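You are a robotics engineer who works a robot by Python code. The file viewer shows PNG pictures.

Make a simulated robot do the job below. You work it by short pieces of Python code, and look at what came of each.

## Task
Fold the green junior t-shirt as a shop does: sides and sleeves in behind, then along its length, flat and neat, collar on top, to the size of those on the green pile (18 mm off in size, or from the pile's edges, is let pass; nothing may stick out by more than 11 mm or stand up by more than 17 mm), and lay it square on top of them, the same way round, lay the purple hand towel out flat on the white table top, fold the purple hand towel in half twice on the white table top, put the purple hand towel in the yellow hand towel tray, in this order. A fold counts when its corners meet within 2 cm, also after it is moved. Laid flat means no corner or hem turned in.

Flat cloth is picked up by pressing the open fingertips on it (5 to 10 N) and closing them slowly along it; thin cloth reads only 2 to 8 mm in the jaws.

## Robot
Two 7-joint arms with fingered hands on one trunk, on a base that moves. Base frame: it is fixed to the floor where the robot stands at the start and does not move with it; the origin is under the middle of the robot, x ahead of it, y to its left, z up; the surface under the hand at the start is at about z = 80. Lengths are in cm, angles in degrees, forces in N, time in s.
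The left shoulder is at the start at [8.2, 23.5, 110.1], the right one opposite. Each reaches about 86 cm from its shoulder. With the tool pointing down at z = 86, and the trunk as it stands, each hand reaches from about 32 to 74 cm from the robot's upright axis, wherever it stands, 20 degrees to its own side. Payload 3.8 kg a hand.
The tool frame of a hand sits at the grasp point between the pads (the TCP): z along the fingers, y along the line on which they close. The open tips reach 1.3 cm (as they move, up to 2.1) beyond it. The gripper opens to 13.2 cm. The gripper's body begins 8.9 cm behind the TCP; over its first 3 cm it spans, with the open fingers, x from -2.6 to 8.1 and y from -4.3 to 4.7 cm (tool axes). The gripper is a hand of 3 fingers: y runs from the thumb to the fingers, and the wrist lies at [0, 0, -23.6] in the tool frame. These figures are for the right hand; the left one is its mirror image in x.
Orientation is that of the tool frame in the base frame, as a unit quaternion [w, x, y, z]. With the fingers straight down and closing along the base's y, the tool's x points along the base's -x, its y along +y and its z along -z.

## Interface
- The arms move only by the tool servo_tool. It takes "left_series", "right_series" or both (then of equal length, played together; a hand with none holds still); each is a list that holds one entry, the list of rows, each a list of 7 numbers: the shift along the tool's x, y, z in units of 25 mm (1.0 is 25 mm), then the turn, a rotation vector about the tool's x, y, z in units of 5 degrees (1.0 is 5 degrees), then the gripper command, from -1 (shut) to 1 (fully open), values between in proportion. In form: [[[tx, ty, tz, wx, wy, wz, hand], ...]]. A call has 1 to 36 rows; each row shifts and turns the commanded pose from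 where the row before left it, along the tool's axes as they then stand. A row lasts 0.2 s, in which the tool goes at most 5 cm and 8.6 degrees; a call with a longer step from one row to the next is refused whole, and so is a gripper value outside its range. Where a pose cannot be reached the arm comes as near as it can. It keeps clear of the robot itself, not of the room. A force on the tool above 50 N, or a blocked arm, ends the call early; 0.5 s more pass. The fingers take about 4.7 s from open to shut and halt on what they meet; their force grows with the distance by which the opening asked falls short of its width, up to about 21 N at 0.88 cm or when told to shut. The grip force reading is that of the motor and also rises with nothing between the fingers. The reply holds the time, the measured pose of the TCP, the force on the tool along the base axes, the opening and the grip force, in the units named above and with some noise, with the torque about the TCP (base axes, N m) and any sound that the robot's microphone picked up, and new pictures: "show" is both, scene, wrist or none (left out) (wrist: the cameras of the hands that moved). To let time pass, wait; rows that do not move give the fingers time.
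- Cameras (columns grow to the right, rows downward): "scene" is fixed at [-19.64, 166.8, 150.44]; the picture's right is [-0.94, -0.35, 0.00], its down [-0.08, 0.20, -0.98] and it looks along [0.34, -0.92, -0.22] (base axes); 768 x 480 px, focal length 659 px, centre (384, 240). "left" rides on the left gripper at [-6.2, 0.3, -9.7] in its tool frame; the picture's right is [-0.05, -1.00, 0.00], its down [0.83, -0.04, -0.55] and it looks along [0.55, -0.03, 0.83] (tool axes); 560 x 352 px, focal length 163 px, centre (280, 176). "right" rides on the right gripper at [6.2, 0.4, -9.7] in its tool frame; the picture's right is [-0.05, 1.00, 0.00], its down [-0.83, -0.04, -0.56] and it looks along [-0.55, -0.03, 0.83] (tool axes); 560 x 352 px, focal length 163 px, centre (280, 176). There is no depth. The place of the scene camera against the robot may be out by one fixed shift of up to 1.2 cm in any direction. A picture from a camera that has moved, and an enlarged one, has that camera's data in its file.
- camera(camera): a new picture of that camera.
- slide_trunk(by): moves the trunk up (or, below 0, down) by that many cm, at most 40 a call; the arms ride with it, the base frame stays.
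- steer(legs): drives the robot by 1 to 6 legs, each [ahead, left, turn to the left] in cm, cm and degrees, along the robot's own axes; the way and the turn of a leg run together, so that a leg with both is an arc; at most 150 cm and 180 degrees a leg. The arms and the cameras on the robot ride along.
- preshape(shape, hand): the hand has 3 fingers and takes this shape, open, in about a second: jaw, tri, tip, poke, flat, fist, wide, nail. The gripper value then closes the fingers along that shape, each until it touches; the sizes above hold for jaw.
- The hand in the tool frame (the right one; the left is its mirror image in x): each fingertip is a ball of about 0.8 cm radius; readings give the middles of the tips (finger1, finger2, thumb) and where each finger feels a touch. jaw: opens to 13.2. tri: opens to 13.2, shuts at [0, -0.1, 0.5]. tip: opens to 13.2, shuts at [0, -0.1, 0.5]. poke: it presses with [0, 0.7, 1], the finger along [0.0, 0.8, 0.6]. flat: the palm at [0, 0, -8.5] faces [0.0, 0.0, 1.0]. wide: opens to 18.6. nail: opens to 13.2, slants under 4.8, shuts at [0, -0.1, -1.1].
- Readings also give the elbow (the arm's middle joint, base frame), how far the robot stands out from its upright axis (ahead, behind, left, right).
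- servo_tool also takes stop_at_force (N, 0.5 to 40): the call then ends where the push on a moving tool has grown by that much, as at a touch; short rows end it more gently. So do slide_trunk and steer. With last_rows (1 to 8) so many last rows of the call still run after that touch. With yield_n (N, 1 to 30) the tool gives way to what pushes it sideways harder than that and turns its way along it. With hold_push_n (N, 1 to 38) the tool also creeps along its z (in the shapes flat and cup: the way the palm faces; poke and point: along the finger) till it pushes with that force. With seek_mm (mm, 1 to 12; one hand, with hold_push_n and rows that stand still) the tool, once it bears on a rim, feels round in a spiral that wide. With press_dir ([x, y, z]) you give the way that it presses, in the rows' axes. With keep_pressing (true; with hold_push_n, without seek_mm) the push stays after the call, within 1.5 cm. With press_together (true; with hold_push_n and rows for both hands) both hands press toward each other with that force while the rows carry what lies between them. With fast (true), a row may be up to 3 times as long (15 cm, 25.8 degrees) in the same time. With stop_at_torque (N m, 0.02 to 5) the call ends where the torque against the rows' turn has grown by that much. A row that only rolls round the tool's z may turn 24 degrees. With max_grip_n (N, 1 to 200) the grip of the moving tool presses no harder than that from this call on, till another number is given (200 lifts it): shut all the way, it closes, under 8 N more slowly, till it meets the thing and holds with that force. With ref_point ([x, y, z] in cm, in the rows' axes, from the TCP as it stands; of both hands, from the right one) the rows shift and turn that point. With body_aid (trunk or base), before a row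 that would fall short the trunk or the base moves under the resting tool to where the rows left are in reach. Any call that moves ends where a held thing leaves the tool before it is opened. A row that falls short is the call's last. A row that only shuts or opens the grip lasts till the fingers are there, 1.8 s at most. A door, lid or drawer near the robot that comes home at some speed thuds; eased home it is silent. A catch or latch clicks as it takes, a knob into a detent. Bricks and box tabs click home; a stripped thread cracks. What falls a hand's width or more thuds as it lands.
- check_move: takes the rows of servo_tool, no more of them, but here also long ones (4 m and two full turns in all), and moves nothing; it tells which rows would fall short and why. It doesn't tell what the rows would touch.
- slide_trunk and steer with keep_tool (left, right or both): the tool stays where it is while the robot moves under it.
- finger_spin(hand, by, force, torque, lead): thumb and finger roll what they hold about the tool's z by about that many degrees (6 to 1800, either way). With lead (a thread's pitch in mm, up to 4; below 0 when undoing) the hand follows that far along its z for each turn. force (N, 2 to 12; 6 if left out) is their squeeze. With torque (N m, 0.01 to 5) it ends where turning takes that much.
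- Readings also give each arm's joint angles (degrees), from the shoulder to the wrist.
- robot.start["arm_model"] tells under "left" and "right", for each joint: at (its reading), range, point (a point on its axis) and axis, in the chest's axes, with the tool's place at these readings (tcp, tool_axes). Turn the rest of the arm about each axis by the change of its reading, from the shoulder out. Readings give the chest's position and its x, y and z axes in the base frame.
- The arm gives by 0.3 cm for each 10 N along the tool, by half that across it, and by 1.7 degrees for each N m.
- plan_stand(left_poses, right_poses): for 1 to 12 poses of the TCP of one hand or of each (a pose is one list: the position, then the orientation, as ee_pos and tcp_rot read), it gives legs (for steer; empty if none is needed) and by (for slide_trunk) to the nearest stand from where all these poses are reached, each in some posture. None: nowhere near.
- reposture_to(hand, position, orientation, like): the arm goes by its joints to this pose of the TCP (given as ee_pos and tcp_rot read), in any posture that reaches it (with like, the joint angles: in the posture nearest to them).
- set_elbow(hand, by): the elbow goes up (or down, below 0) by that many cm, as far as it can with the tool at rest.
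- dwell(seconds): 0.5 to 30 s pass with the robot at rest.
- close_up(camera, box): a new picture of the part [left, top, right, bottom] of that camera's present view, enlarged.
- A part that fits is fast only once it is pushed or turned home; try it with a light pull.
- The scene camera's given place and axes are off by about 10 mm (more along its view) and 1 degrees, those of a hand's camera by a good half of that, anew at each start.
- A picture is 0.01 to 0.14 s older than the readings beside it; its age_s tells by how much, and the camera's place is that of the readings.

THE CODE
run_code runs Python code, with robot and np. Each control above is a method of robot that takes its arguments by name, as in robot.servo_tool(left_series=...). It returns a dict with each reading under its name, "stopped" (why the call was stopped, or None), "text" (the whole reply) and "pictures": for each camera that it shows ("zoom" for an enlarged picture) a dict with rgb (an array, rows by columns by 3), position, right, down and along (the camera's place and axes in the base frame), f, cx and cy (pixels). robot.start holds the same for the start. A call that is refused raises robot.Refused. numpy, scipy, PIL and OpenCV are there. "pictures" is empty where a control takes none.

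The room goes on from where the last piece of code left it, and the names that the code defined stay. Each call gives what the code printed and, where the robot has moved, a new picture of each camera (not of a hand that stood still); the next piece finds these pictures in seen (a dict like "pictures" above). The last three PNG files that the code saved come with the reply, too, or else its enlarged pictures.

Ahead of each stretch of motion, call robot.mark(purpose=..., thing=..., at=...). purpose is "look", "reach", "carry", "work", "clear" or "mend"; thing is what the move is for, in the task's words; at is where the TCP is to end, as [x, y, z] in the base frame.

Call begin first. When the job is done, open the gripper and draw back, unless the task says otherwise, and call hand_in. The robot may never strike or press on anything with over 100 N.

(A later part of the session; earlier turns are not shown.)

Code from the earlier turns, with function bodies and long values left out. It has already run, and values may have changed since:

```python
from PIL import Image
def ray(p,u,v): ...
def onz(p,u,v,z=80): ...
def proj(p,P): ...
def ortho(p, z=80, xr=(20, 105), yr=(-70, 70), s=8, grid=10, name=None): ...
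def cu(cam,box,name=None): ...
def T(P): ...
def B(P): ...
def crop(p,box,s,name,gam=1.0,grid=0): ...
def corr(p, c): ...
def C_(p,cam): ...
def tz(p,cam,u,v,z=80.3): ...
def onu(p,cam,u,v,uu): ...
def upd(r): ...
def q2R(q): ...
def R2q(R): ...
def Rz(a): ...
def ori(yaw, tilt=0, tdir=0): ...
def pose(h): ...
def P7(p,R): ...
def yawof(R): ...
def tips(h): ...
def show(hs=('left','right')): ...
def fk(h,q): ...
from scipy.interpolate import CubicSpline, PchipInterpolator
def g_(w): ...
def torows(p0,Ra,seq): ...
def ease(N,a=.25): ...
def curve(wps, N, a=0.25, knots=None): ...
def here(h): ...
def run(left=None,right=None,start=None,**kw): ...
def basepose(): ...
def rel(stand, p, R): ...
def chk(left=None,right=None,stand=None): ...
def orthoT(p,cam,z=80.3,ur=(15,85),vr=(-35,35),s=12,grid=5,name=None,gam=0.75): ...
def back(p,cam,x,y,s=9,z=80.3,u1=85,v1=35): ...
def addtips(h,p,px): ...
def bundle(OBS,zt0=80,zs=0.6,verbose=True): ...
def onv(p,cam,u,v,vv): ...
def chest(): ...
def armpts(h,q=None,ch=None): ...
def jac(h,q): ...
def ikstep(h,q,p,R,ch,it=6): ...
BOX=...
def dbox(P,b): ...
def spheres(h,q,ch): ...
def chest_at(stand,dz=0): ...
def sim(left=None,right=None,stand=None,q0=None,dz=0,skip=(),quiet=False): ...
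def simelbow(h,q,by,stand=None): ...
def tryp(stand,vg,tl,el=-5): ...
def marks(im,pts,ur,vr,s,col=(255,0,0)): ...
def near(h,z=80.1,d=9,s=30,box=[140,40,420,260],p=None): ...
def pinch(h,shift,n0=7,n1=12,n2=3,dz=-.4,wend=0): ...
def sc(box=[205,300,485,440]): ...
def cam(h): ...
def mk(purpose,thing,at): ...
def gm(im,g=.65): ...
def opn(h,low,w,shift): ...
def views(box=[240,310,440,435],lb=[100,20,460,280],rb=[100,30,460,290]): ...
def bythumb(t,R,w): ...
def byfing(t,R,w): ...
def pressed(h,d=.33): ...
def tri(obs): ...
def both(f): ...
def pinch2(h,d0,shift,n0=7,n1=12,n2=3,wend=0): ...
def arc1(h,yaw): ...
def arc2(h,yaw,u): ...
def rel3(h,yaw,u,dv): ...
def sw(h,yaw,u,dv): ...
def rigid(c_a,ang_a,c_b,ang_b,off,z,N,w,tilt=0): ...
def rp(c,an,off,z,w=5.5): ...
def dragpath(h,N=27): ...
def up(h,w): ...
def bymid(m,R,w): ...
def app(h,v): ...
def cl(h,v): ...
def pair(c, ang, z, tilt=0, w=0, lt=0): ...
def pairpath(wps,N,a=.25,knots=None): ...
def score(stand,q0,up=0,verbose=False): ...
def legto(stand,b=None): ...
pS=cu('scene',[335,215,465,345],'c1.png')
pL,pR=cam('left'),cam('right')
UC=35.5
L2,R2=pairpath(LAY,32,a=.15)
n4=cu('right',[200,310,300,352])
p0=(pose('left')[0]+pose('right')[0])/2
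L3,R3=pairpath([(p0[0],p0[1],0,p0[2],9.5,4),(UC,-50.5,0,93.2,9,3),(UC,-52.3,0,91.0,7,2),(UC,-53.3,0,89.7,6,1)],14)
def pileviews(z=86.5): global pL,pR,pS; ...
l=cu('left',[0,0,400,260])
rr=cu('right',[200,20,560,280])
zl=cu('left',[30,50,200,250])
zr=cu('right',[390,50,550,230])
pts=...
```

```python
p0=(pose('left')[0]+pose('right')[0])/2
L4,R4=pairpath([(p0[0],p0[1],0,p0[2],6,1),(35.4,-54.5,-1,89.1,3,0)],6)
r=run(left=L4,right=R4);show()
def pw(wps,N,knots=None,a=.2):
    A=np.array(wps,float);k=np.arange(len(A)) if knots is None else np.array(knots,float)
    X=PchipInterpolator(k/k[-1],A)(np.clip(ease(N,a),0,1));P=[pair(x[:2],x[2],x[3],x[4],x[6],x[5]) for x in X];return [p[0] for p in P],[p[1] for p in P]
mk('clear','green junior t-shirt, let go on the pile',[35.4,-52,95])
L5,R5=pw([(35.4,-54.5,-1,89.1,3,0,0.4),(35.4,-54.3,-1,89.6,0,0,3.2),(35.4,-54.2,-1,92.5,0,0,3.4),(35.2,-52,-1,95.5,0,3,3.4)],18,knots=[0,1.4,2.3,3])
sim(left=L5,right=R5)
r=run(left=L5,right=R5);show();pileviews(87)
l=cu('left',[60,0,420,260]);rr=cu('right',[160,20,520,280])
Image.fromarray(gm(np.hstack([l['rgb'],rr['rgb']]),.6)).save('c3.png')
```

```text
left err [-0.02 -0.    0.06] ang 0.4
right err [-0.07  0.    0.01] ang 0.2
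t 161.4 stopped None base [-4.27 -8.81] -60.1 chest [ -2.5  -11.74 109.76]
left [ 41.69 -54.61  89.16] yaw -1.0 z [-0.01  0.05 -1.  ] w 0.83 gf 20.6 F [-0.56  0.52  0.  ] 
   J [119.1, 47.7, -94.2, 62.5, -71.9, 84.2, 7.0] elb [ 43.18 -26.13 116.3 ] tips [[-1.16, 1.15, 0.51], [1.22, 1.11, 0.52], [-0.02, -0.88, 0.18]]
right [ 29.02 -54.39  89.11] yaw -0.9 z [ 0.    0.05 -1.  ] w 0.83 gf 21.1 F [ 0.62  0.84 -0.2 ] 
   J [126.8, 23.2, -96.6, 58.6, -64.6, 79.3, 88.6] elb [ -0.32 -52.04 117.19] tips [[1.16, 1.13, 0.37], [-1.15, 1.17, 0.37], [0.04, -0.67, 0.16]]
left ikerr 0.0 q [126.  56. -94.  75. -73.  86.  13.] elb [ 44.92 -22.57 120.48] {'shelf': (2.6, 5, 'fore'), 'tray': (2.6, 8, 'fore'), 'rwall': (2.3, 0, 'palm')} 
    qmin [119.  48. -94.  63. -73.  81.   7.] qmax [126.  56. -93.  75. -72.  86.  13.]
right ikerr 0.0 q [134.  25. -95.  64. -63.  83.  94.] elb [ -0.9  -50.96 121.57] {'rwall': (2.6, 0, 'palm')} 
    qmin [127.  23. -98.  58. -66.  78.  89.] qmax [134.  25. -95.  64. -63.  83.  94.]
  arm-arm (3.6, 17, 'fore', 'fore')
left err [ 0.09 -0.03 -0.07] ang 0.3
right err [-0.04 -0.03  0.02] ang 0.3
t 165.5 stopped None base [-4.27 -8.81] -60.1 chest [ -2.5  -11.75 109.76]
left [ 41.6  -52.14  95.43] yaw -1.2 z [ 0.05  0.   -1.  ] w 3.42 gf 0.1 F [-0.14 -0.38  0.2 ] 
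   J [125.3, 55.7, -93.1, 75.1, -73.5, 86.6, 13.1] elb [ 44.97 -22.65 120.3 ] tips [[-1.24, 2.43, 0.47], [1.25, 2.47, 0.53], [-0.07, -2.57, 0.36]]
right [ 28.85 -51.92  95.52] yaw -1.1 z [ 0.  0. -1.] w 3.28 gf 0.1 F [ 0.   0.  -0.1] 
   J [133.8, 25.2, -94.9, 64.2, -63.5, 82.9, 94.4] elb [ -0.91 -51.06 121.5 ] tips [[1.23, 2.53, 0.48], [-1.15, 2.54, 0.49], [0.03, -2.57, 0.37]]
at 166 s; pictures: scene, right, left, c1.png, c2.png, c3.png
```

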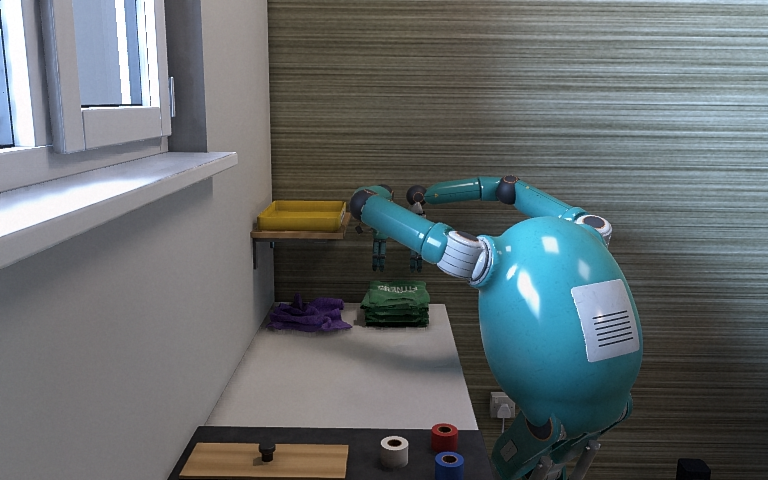

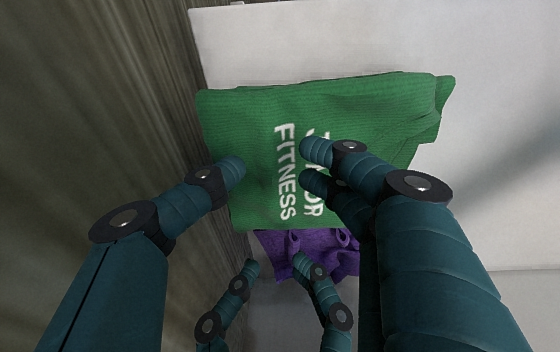

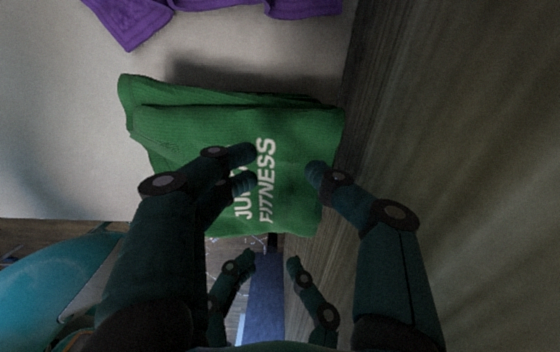

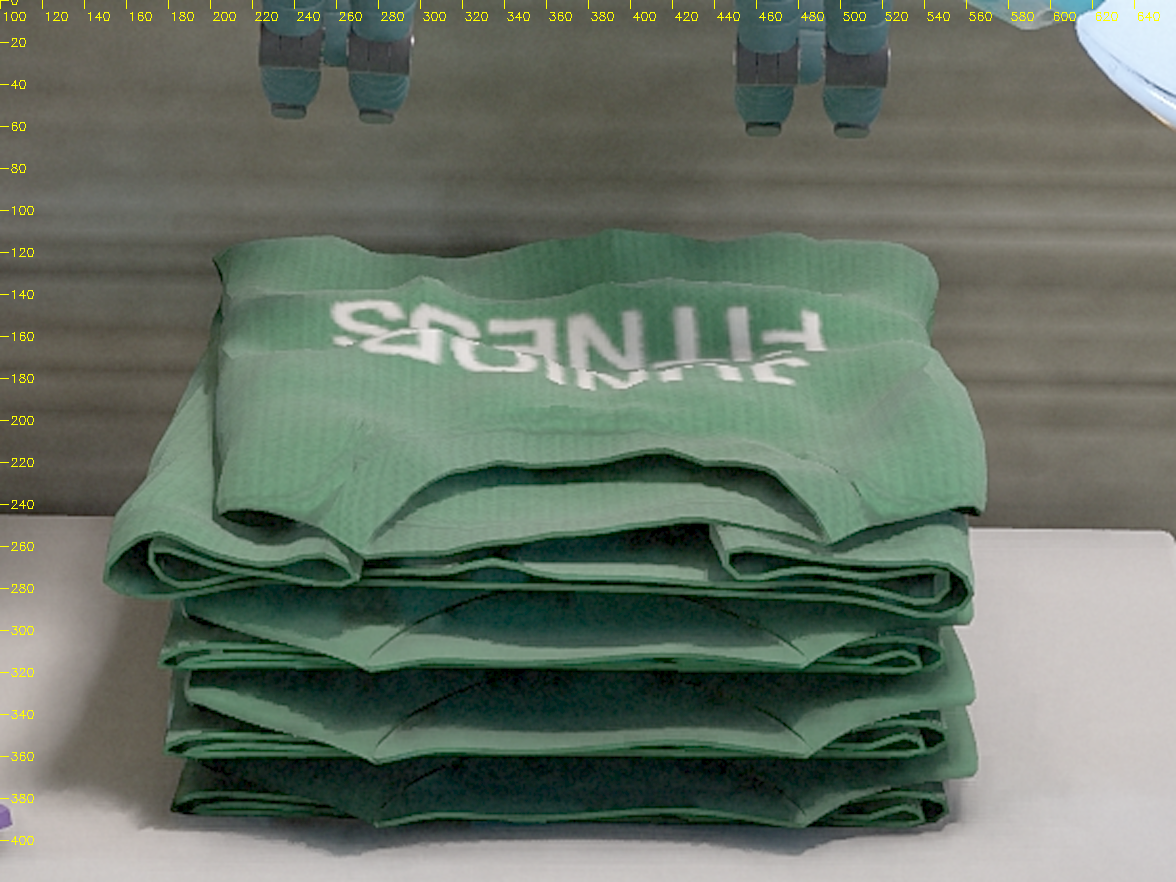

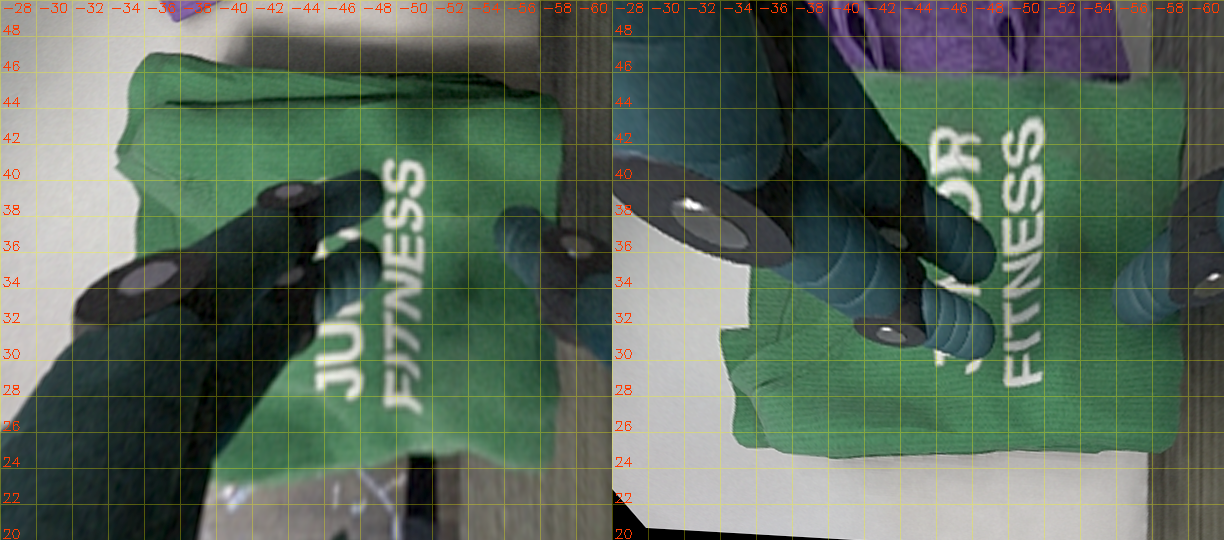

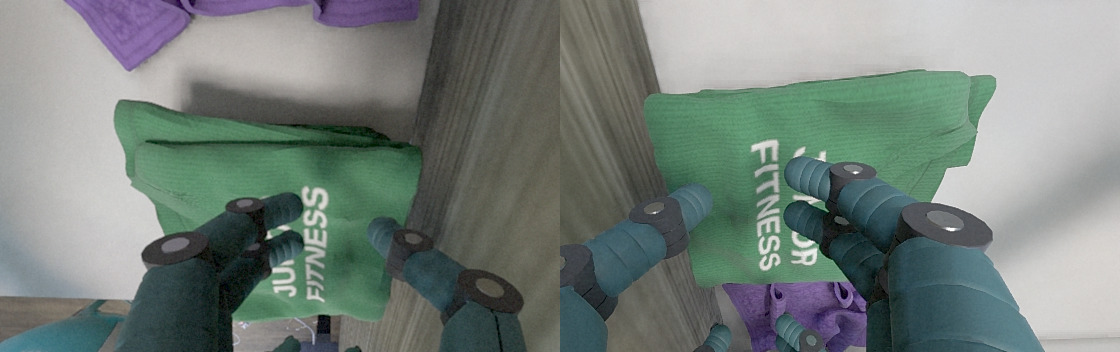

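```python
print('heights',onv(pS,'scene',392,110,-57.3),onv(pS,'scene',255,113,-57.3),onv(pS,'scene',303,133,-52),onv(pS,'scene',535,163,-43),onv(pS,'scene',290,160,-44))
mk('work','green junior t-shirt, square it on the pile',[35,-47.8,87.6])
L5,R5=pw([(35.2,-52,-1,95.5,0,3,3.4),(35.0,-49.3,-1,90.5,0,0,4.6),(35.0,-49,-1,88.2,0,0,4.6)],9,knots=[0,2,3])
r=run(left=L5,right=R5)
r=run(left=[here('left')]*7,right=[here('right')]*7,hold_push_n=3);show()
```

```text
heights [ 33.78 -57.3   88.62] [ 41.66 -57.3   88.36] [ 38.9  -52.    88.74] [ 26.38 -43.    89.84] [ 39.6  -44.    89.56]
left err [-0.04 -0.05  0.03] ang 0.4
right err [ 0.03 -0.08 -0.01] ang 0.4
left err [-0.03  0.04 -0.46] ang 0.0
right err [ 0.01 -0.   -0.44] ang 0.0
t 169.7 stopped None base [-4.27 -8.81] -60.1 chest [ -2.53 -11.73 109.88]
left [ 41.24 -49.12  87.77] yaw -0.9 z [-0.   -0.01 -1.  ] w 4.51 gf 0.0 F [-0.26 -0.12  1.2 ] 
   J [118.3, 60.4, -95.3, 85.3, -75.6, 76.6, 16.6] elb [ 47.32 -20.32 117.43] tips [[-1.14, 3.06, 0.6], [1.09, 3.07, 0.47], [-0.05, -3.18, 0.37]]
right [ 28.73 -48.97  87.75] yaw -1.1 z [ 0.   -0.01 -1.  ] w 4.54 gf 0.0 F [-0.13 -0.06  1.3 ] 
   J [128.9, 23.1, -98.1, 71.9, -68.3, 74.1, 101.9] elb [ -0.24 -51.5  118.49] tips [[1.21, 3.07, 0.49], [-1.17, 3.05, 0.47], [0.02, -3.22, 0.35]]
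at 170 s; pictures: scene, right, left
```

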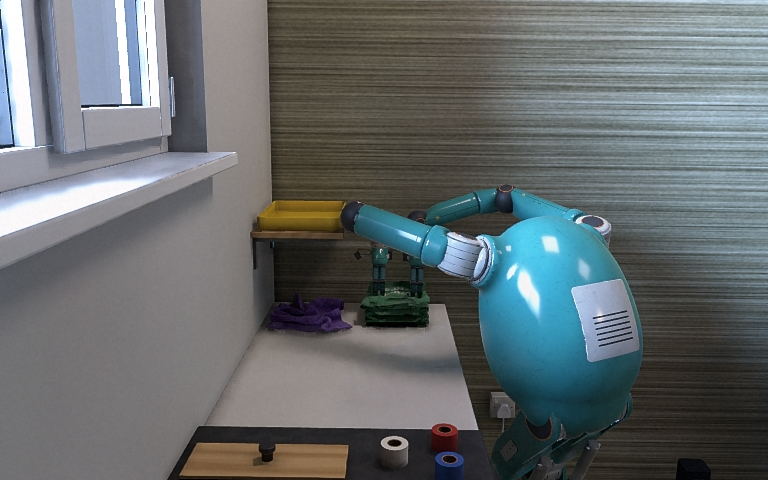

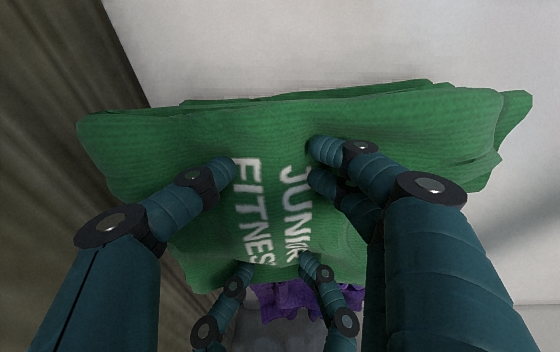

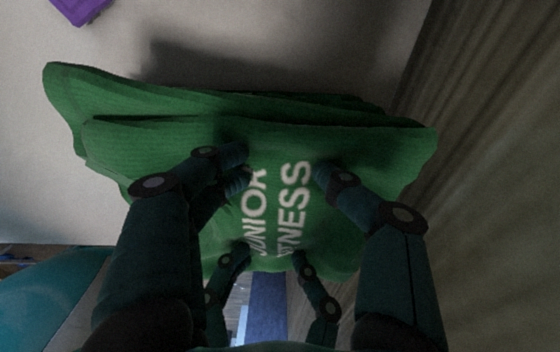

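```python
def shift(h,d,N=8,w=None):
    p,R,w0=here(h);return curve([(p,R,w0),(p+np.array(d),R,w0 if w is None else w)],N)
r=run(left=shift('left',[0,1.25,0]),right=shift('right',[0,1.25,0]),hold_push_n=2.5);show()
mk('clear','green junior t-shirt, lift off',[35,-44,95])
r=run(left=curve([here('left'),(pose('left')[0]+[0,0,3],ori(0),4.5),([41.5,-43,95],ori(0,4,0),4.5)],9),right=curve([here('right'),(pose('right')[0]+[0,0,3],ori(0),4.5),([27.5,-43,95],ori(0),4.5)],9));show()
pileviews(87)
l=cu('left',[100,20,460,280]);rr=cu('right',[100,20,460,280])
Image.fromarray(gm(np.hstack([l['rgb'],rr['rgb']]),.6)).save('c3.png')
```

```text
left err [ 0.09 -0.05 -0.26] ang 0.0
right err [-0.02 -0.01 -0.25] ang 0.0
t 171.5 stopped None base [-4.27 -8.81] -60.1 chest [ -2.53 -11.75 109.88]
left [ 41.32 -47.91  87.51] yaw -0.9 z [-0.   -0.01 -1.  ] w 4.51 gf 0.1 F [-0.42 -1.44  1.2 ] 
   J [118.0, 62.5, -95.4, 88.5, -76.2, 75.9, 17.7] elb [ 47.91 -19.24 117.5 ] tips [[-1.14, 3.06, 0.6], [1.16, 3.01, 0.6], [-0.05, -3.18, 0.37]]
right [ 28.72 -47.73  87.5 ] yaw -1.1 z [ 0.   -0.01 -1.  ] w 4.7 gf 0.0 F [-0.22 -1.2   1.5 ] 
   J [129.3, 22.6, -98.1, 73.5, -68.5, 73.4, 104.0] elb [  0.04 -51.31 118.58] tips [[1.22, 2.98, 0.54], [-1.17, 3.05, 0.47], [0.02, -3.33, 0.46]]
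left err [-0.03  0.06 -0.01] ang 0.4
right err [-0.02  0.12 -0.02] ang 0.1
t 173.8 stopped None base [-4.27 -8.81] -60.1 chest [ -2.52 -11.74 109.88]
left [ 41.47 -42.94  94.99] yaw -0.2 z [ 0.08  0.   -1.  ] w 4.51 gf 0.0 F [-0.2  -0.25  0.  ] 
   J [125.7, 71.6, -93.3, 100.6, -76.0, 84.5, 23.5] elb [ 48.81 -14.67 121.4 ] tips [[-1.14, 3.06, 0.6], [1.15, 3.07, 0.64], [-0.05, -3.18, 0.37]]
right [ 27.48 -42.88  94.98] yaw 0.0 z [ 0. -0. -1.] w 4.4 gf 0.0 F [-0.44  0.26 -0.3 ] 
   J [136.9, 25.5, -93.4, 81.2, -64.0, 78.1, 109.5] elb [ -1.15 -50.25 123.41] tips [[1.22, 2.98, 0.54], [-1.23, 3.07, 0.49], [-0.03, -3.16, 0.46]]
at 174 s; pictures: scene, right, left, c1.png, c2.png, c3.png
```

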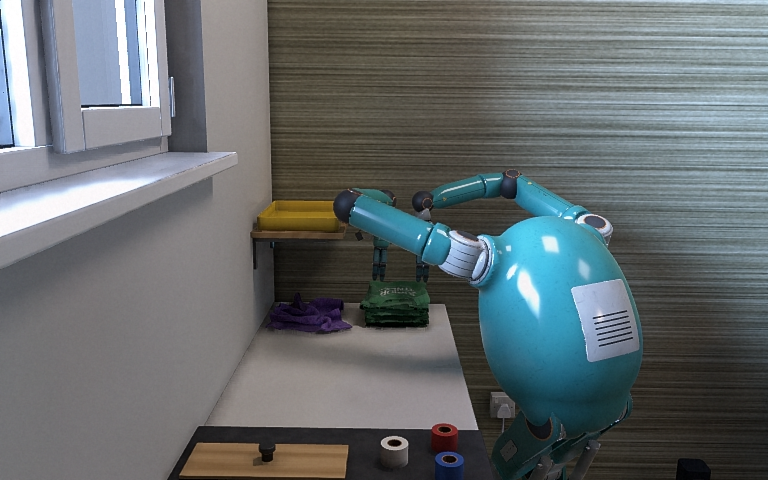

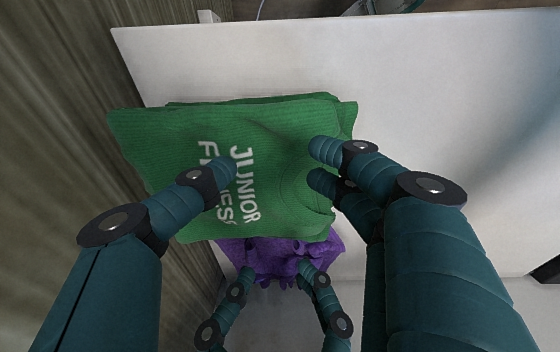

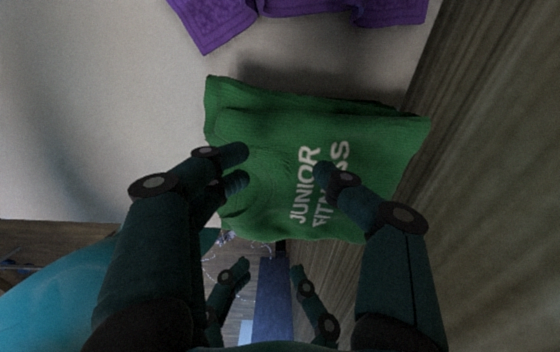

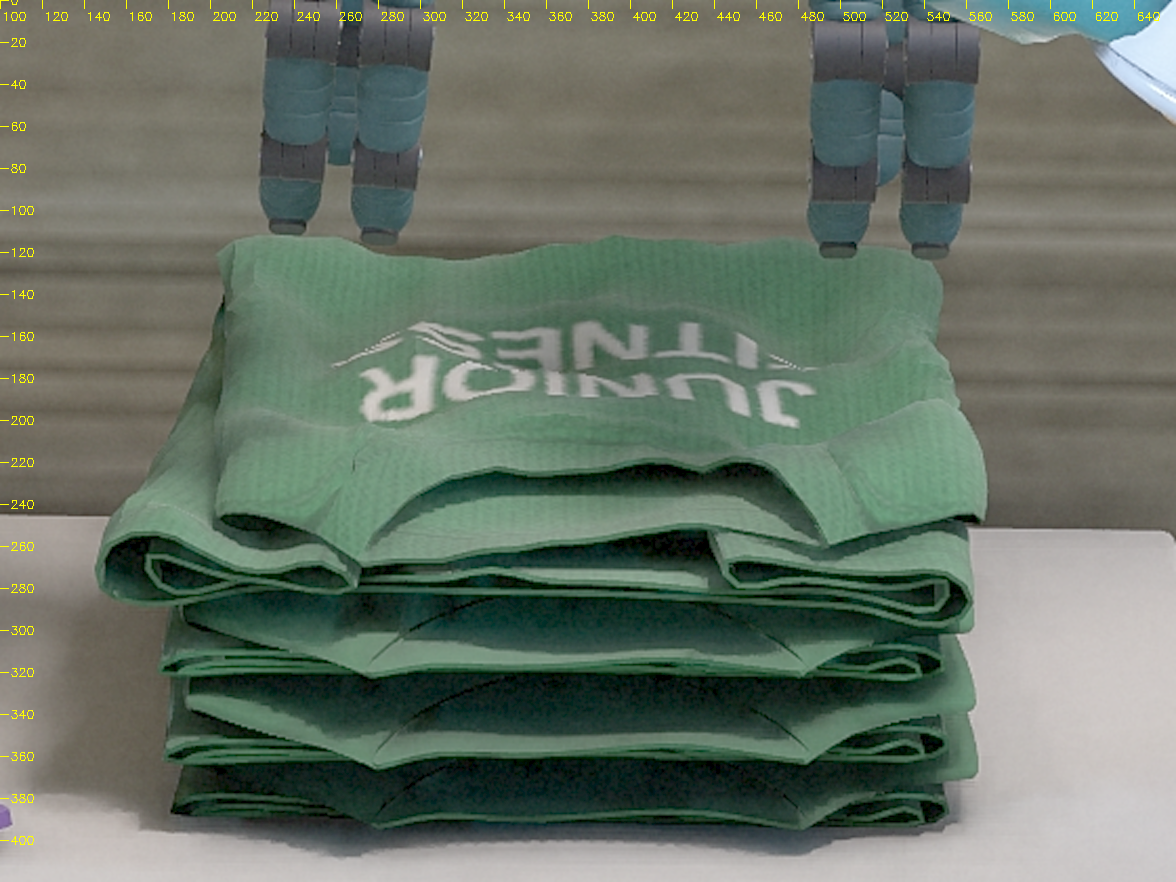

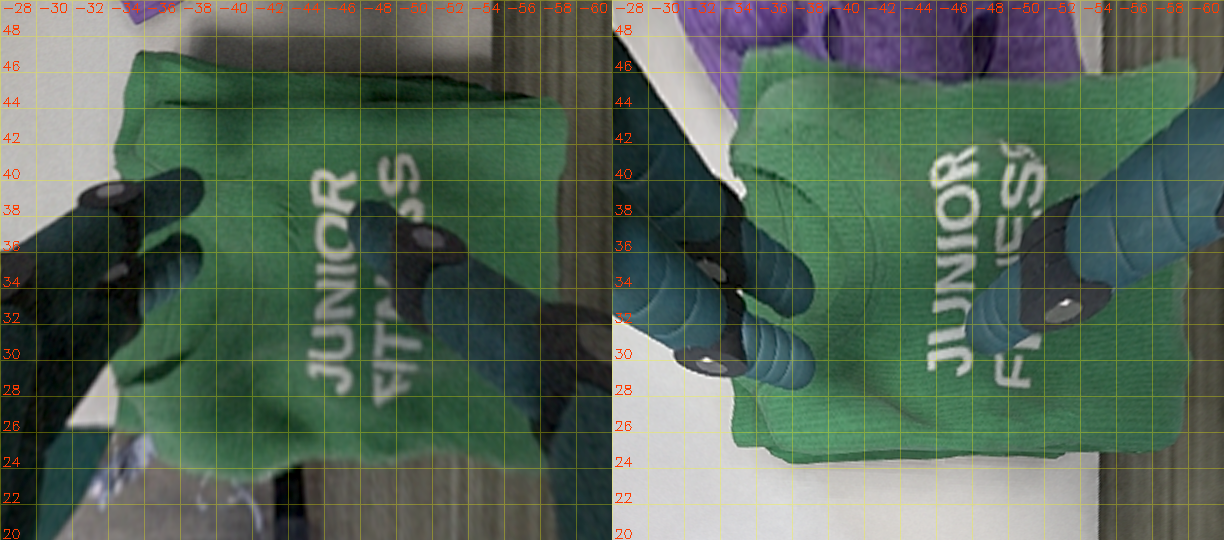

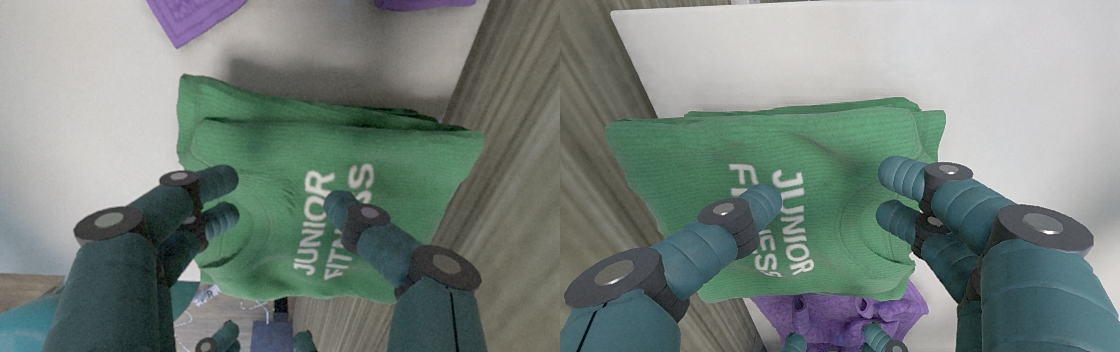

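```python
def bytip(t,R,w,which):
    off={'a':[-1.2,w/2+.8,.5],'b':[1.2,w/2+.8,.5],'t':[0,-(w/2+.85),.4]}[which]
    return (np.array(t,float)-R@np.array(off),R,w)
OT=ori(15,12,0)
print(OT@np.array([1.2,2.3,.5]),OT@np.array([-1.2,2.3,.5]))
vv=-35.5
A1=curve([here('left'),bytip([48.4,vv,91],OT,3,'b'),bytip([48.6,vv,86.2],OT,3,'b')],10)
A2=curve([A1[-1],bytip([47.7,vv,86.2],OT,3,'b'),bytip([46.6,vv,86.7],OT,3,'b'),bytip([45.6,vv,87.2],OT,3,'b'),bytip([44.9,vv,87.45],OT,3,'b')],14)
sim(left=A1+A2)
```

```text
[-1.61  1.91 -0.85] [ 0.66  2.53 -0.37]
left ikerr 0.0 q [120.  80. -99. 112. -90.  78.  42.] elb [ 50.74 -10.09 119.5 ] {'shelf': (-0.8, 9, 'fore'), 'bracket': (4.4, 10, 'fore'), 'tray': (-0.2, 9, 'fore')} 
    qmin [ 118.   72. -100.  101.  -91.   76.   24.] qmax [126.  83. -94. 112. -76.  85.  42.]
  arm-arm (4.8, 0, 'fore', 'fore')
at 174 s; pictures: none, as the robot has not moved
```

```python
OT=ori(15,30,0)
A1=curve([here('left'),bytip([45.5,vv-1,93],ori(10,22,0),3,'b'),bytip([48.4,vv,90],OT,3,'b'),bytip([48.6,vv,86.2],OT,3,'b')],12)
A2=curve([A1[-1],bytip([47.7,vv,86.2],OT,3,'b'),bytip([46.6,vv,86.7],OT,3,'b'),bytip([45.6,vv,87.2],OT,3,'b'),bytip([44.9,vv,87.45],OT,3,'b')],14)
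Rr=curve([here('right'),([21,-41,96],ori(0,10,0),4.5)],8);Rr+=[Rr[-1]]*18
sim(left=A1+A2,right=Rr);r=chk(left=A1+A2,right=Rr)
```

```text
left ikerr 0.0 q [ 123.   73. -104.  120. -105.   88.   59.] elb [ 49.54 -14.02 120.06] {'shelf': (1.9, 12, 'fore'), 'tray': (2.4, 11, 'fore')} 
    qmin [ 121.   72. -105.  101. -107.   84.   24.] qmax [128.  78. -94. 120. -77.  88.  59.]
right ikerr 0.0 q [139.  42. -93. 110. -71.  65. 123.] elb [ -9.23 -53.7  126.39] {'rwall': (3.4, 7, 'upper')} 
    qmin [137.  26. -93.  83. -71.  65. 110.] qmax [139.  42. -93. 110. -64.  77. 123.]
  arm-arm (4.8, 0, 'fore', 'fore')
every row is in reach
left fingertips at the last pose, as now bent (base frame): [[55.5, -16.0, 88.5], [53.9, -17.3, 87.3], [58.1, -21.9, 88.8]]
right fingertips at the last pose, as now bent (base frame): [[31.7, -28.9, 95.3], [34.0, -28.1, 95.7], [35.0, -34.3, 95.5]]
at 174 s; pictures: scene
```

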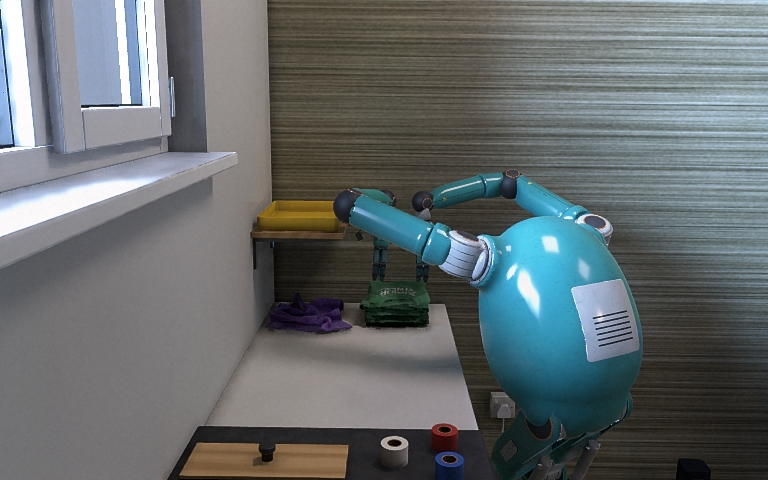

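```python
mk('work','green junior t-shirt, tuck in the hem corner',A2[-1][0])
r=run(left=A1,right=Rr[:12]);show();print(tips('left'))
p1=cu('scene',[335,275,435,337])
if not r['stopped']:
    r=run(left=A2);print(tips('left'))
p2=cu('scene',[335,275,435,337])
Image.fromarray(gm(np.vstack([p1['rgb'][60:400],p2['rgb'][60:400]]),.55)).resize((1075,952)).save('c1.png')
l=cu('left',[120,60,400,240],None);crop(l,[0,0,560,352],1.8,'c2.png',.55)
```

```text
left err [-0.01 -0.01 -0.05] ang 0.2
right err [ 0.04 -0.07  0.04] ang 0.3
t 176.7 stopped None base [-4.27 -8.81] -60.1 chest [ -2.49 -11.81 109.64]
left [ 49.86 -37.42  87.46] yaw 13.1 z [ 0.5   0.   -0.87] w 3.02 gf 0.0 F [-0.09  0.03 -0.1 ] 
   J [122.1, 75.5, -105.3, 115.9, -107.0, 84.5, 53.3] elb [ 50.23 -12.54 119.18] tips [[-1.23, 2.3, 0.49], [1.17, 2.32, 0.54], [0.09, -2.42, 0.38]]
right [ 21.04 -41.07  96.04] yaw 0.1 z [ 0.17  0.   -0.99] w 4.4 gf 0.1 F [ 0.   0.  -0.4] 
   J [139.3, 41.8, -92.4, 109.3, -70.9, 66.3, 122.9] elb [ -9.17 -53.81 126.11] tips [[1.22, 2.98, 0.54], [-1.23, 3.07, 0.49], [-0.03, -3.16, 0.46]]
[[ 50.62 -34.88  87.34]
 [ 48.63 -35.48  86.13]
 [ 50.52 -39.78  87.39]]
left err [ 0.02 -0.    0.03] ang 0.1
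[[ 46.95 -34.87  88.67]
 [ 44.96 -35.47  87.46]
 [ 46.84 -39.78  88.73]]
at 180 s; pictures: scene, right, left, c1.png, c2.png
```

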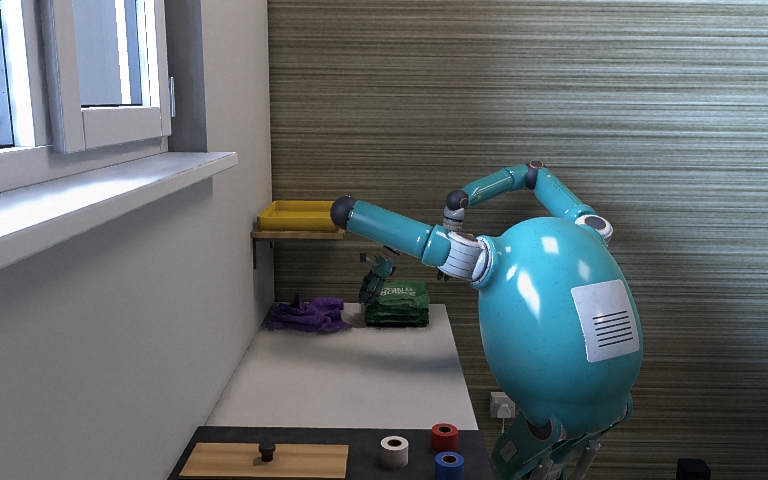

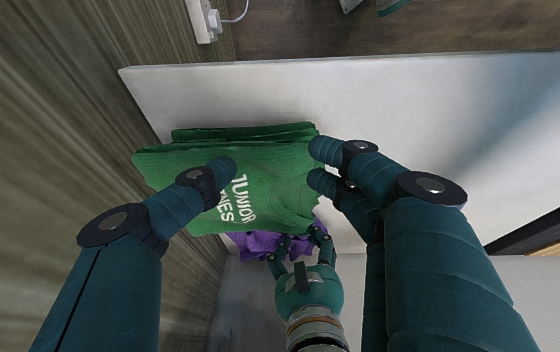

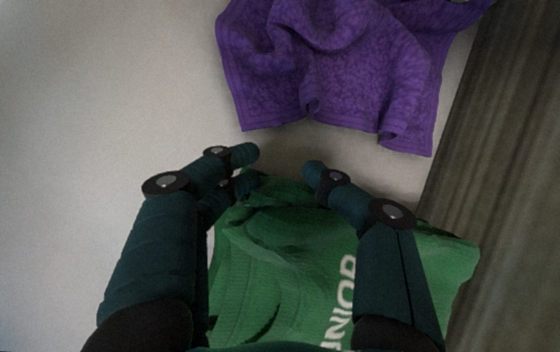

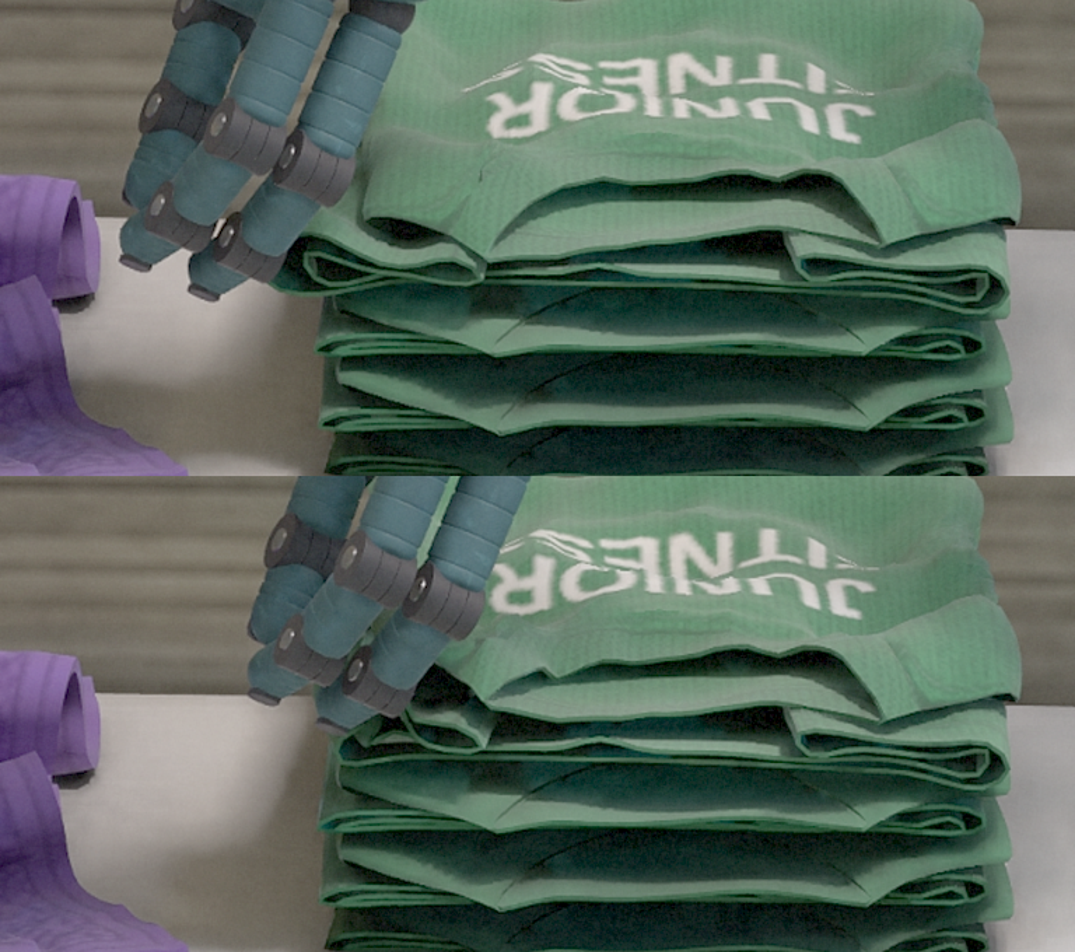

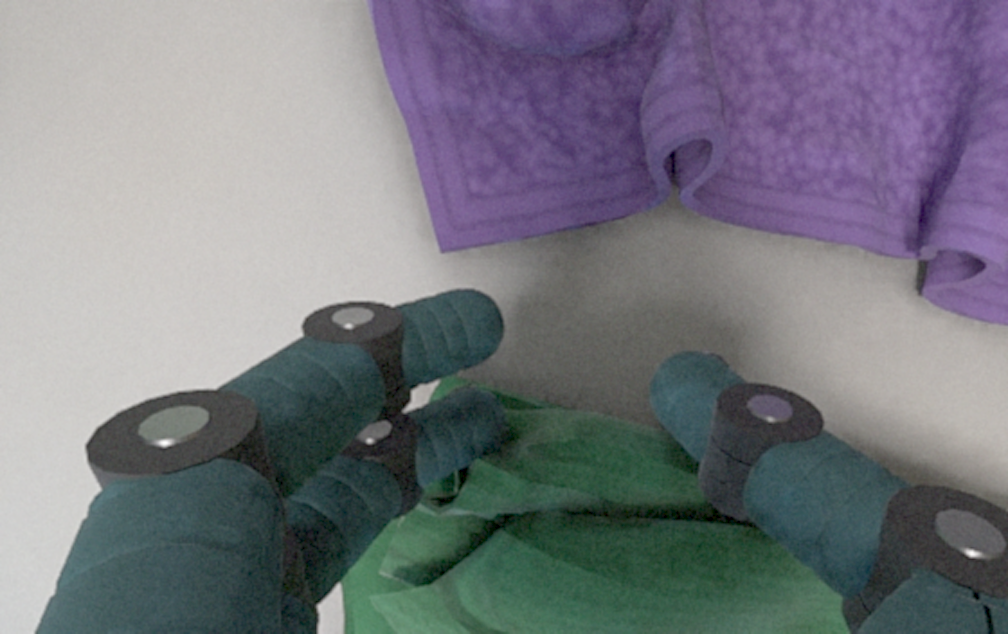

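```python
mk('clear','green junior t-shirt, lift off',[45,-37,93])
r=run(left=curve([here('left'),bytip([45.2,vv,89],OT,3,'b'),bytip([45,vv,92.5],OT,3,'b')],7));show(['left'])
p2=cu('scene',[335,270,445,339]);crop(p2,[100,0,768,420],1.8,'c1.png',.55,20)
l=cu('left',[140,100,480,320],None);crop(l,[0,0,560,352],1.8,'c2.png',.55)
```

```text
left err [0.05 0.03 0.01] ang 0.1
t 181.6 stopped None base [-4.27 -8.81] -60.1 chest [ -2.49 -11.77 109.76]
left [ 46.32 -37.38  93.82] yaw 13.0 z [ 0.5   0.   -0.87] w 3.02 gf 0.2 F [-0.1  -0.28 -0.3 ] 
   J [128.9, 75.3, -101.0, 119.4, -99.1, 92.2, 54.4] elb [ 49.25 -12.61 122.  ] tips [[-1.23, 2.3, 0.49], [1.17, 2.32, 0.54], [0.09, -2.42, 0.38]]
at 182 s; pictures: scene, left, c1.png, c2.png
```

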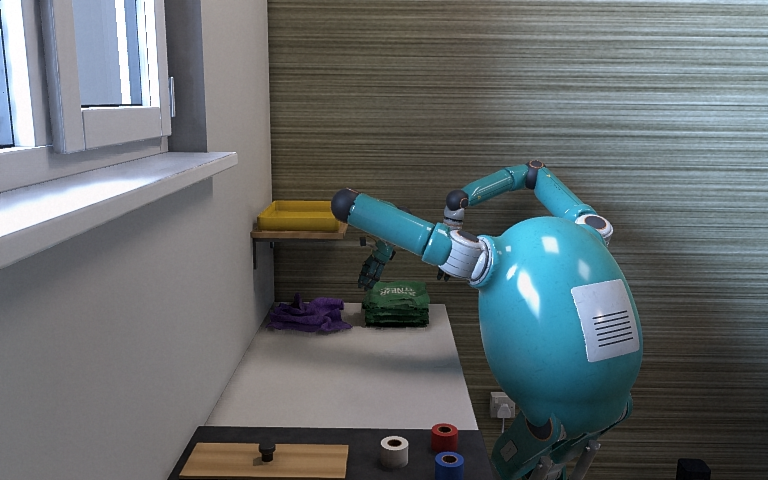

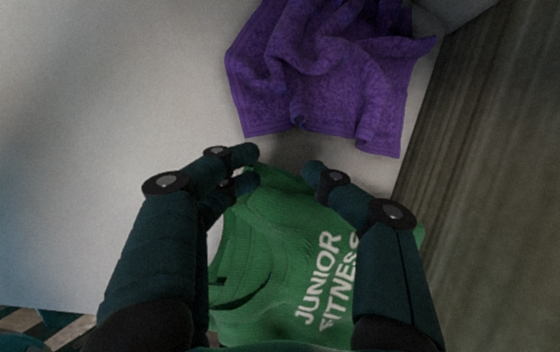

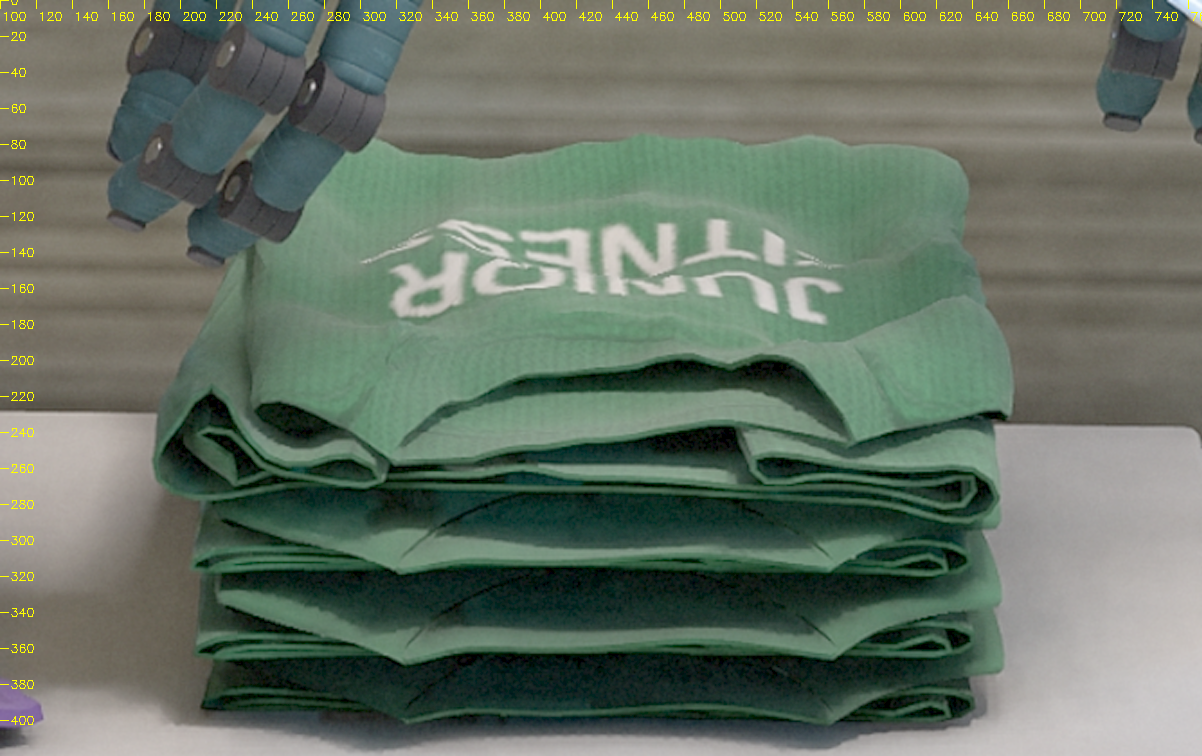

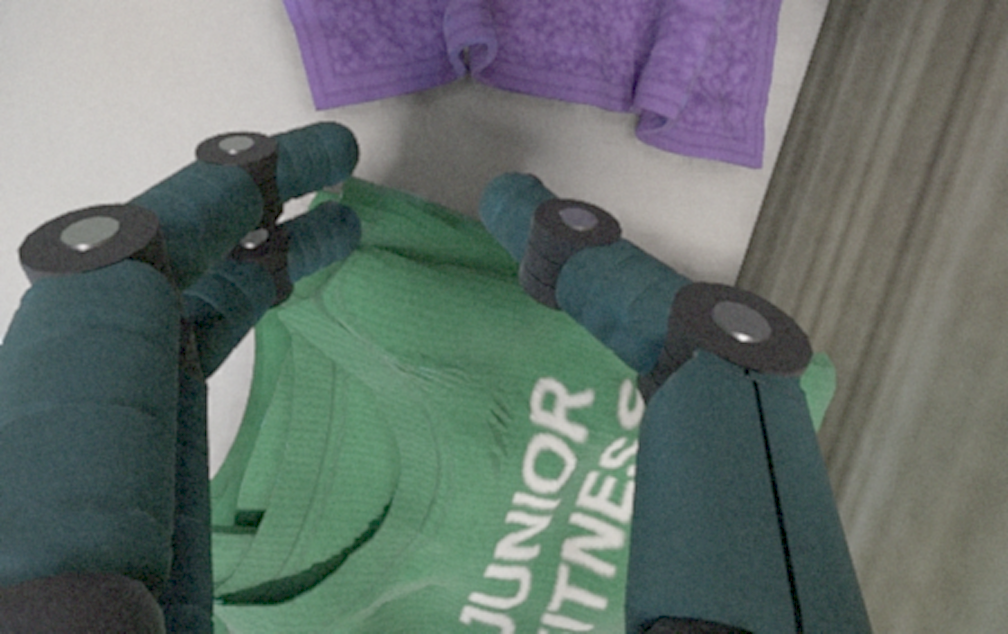

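```python
OC=ori(0,9,-90)
mk('work','green junior t-shirt, even the collar half over the hem',[36.3,-38.2,87.3])
A=curve([here('left'),byfing([38,-37.2,92],ori(3,10,-50),3.5),byfing([34.8,-37.3,88.5],OC,3.5),byfing([34.8,-37.3,86.8],OC,3.5)],13,knots=[0,2,3,3.8])
sim(left=A);r=run(left=A)
r=run(left=[here('left')]*6,hold_push_n=2.5);show(['left']);print(tips('left'))
p1=cu('scene',[335,270,445,339])
r=run(left=shift('left',[1.4,1.4,0],9),hold_push_n=2.5);show(['left']);print(tips('left'))
p2=cu('scene',[335,270,445,339])
Image.fromarray(gm(np.vstack([p1['rgb'][60:420,130:730],p2['rgb'][60:420,130:730]]),.55)).resize((900,1080)).save('c1.png')
```

```text
left ikerr 0.0 q [119.  77. -95. 122. -88.  67.  41.] elb [ 50.49 -11.82 118.95] {'shelf': (3.4, 12, 'fore'), 'tray': (3.7, 12, 'fore')} 
    qmin [ 119.   75. -101.  119.  -99.   67.   40.] qmax [129.  79. -94. 122. -85.  92.  54.]
  arm-arm (8.8, 8, 'wrist', 'palm')
left err [-0.02 -0.07 -0.  ] ang 0.4
left err [-0.   -0.04 -0.38] ang 0.0
t 186.1 stopped None base [-4.27 -8.81] -60.1 chest [ -2.49 -11.78 109.71]
left [ 34.78 -39.85  87.33] yaw -0.0 z [-0.   -0.16 -0.99] w 3.46 gf 0.0 F [-0.07 -0.19  0.5 ] 
   J [118.3, 76.8, -94.5, 122.5, -88.7, 66.6, 41.2] elb [ 50.6 -11.9 118.6] tips [[-1.19, 2.48, 0.5], [1.16, 2.47, 0.52], [0.06, -2.57, 0.37]]
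[[ 35.97 -37.48  86.43]
 [ 33.62 -37.5   86.41]
 [ 34.72 -42.44  87.39]]
left err [-0.03 -0.11 -0.52] ang 0.0
t 188.4 stopped None base [-4.27 -8.81] -60.1 chest [ -2.5  -11.79 109.71]
left [ 36.15 -38.56  86.81] yaw -0.0 z [-0.   -0.16 -0.99] w 3.52 gf 0.0 F [-0.72 -0.8   1.2 ] 
   J [116.9, 80.0, -94.7, 123.7, -89.4, 65.9, 39.1] elb [ 51.02 -10.06 118.29] tips [[-1.19, 2.48, 0.5], [1.16, 2.47, 0.52], [0.06, -2.72, 0.4]]
[[ 37.34 -36.2   85.91]
 [ 34.99 -36.21  85.89]
 [ 36.09 -41.31  86.86]]
at 189 s; pictures: scene, left, c1.png
```

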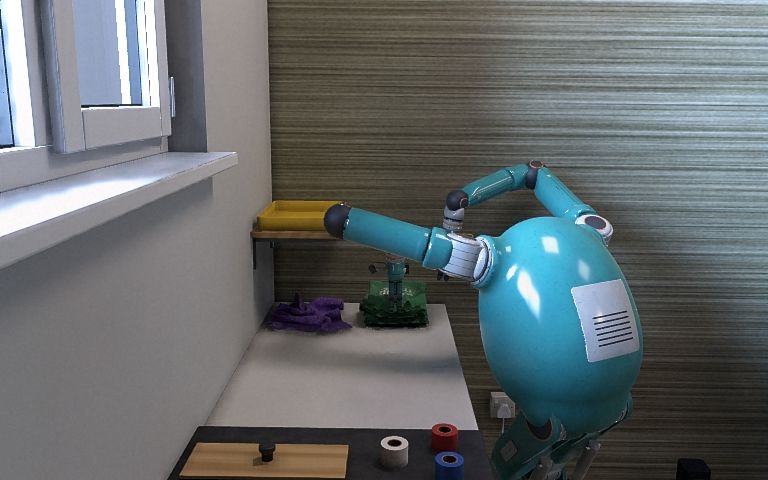

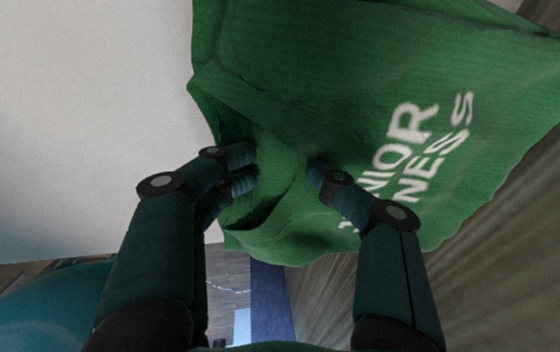

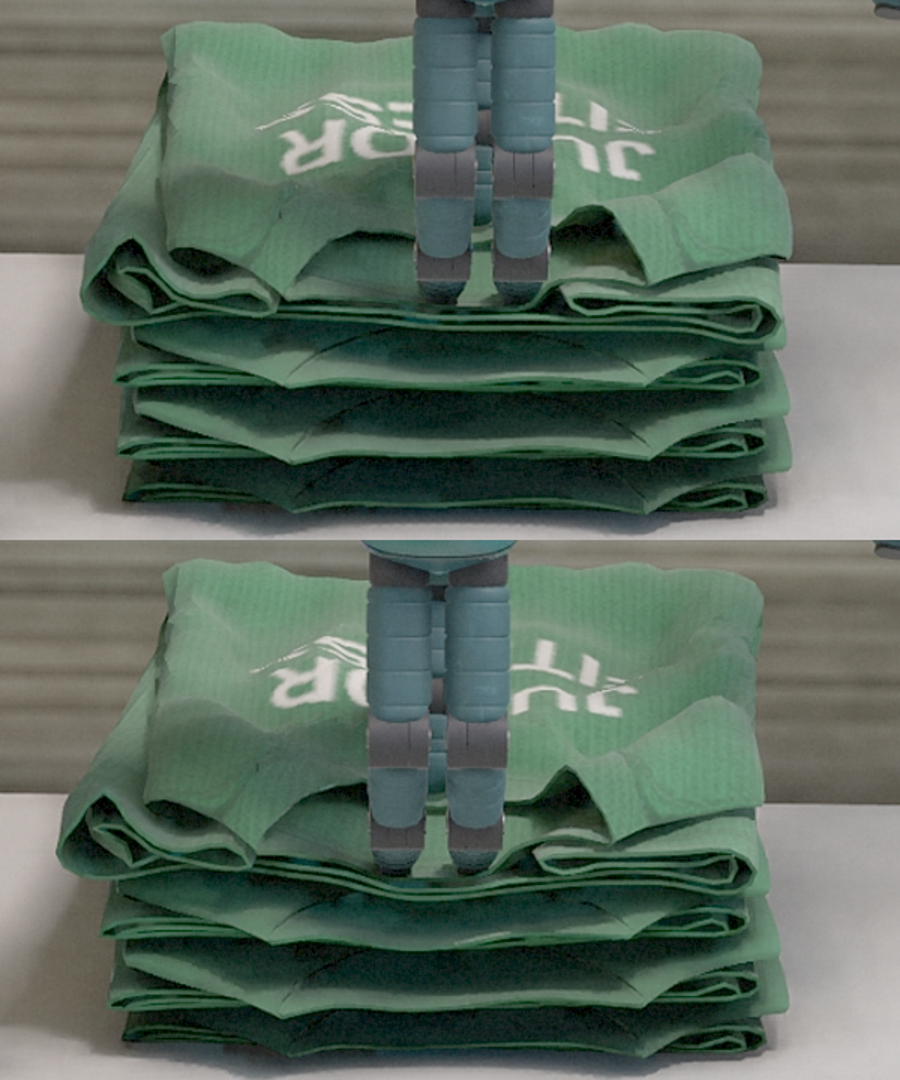

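```python
import inspect
show()
```

```text
t 188.4 stopped None base [-4.27 -8.81] -60.1 chest [ -2.5  -11.79 109.71]
left [ 36.15 -38.56  86.81] yaw -0.0 z [-0.   -0.16 -0.99] w 3.52 gf 0.0 F [-0.72 -0.8   1.2 ] 
   J [116.9, 80.0, -94.7, 123.7, -89.4, 65.9, 39.1] elb [ 51.02 -10.06 118.29] tips [[-1.19, 2.48, 0.5], [1.16, 2.47, 0.52], [0.06, -2.72, 0.4]]
right [ 21.04 -41.08  96.01] yaw 0.1 z [ 0.17  0.   -0.99] w 4.4 gf 0.1 F [-0.25  0.2  -0.3 ] 
   J [139.1, 41.8, -92.5, 109.3, -71.0, 66.2, 122.9] elb [ -9.17 -53.81 126.11] tips [[1.22, 2.98, 0.54], [-1.23, 3.07, 0.49], [-0.03, -3.16, 0.46]]
at 189 s; pictures: none, as the robot has not moved
```

```python
pileviews(87)
p=cu('scene',[335,270,445,339]);Image.fromarray(gm(p['rgb'])).save('c3.png')
print(BOX)
```

```text
{'shelf': ([51.0, -64, 110], [79, -25.8, 111.8]), 'bracket': ([55.8, -31, 108.1], [79, -28, 110]), 'brk2': ([76, -31, 99], [79, -28, 110]), 'brk3': ([55.5, -63, 107.8], [79, -58, 110]), 'tray': ([52.5, -62, 111.8], [77.5, -27, 116]), 'wall': ([78.3, -200, 0], [100, 200, 300]), 'rwall': ([-200, -100, 0], [100, -62.3, 300]), 'table': ([18.5, -61, 70], [79, 30, 79.7]), 'pile': ([24.8, -58.5, 79], [45.2, -33, 85])}
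at 189 s; pictures: c1.png, c2.png, c3.png
```

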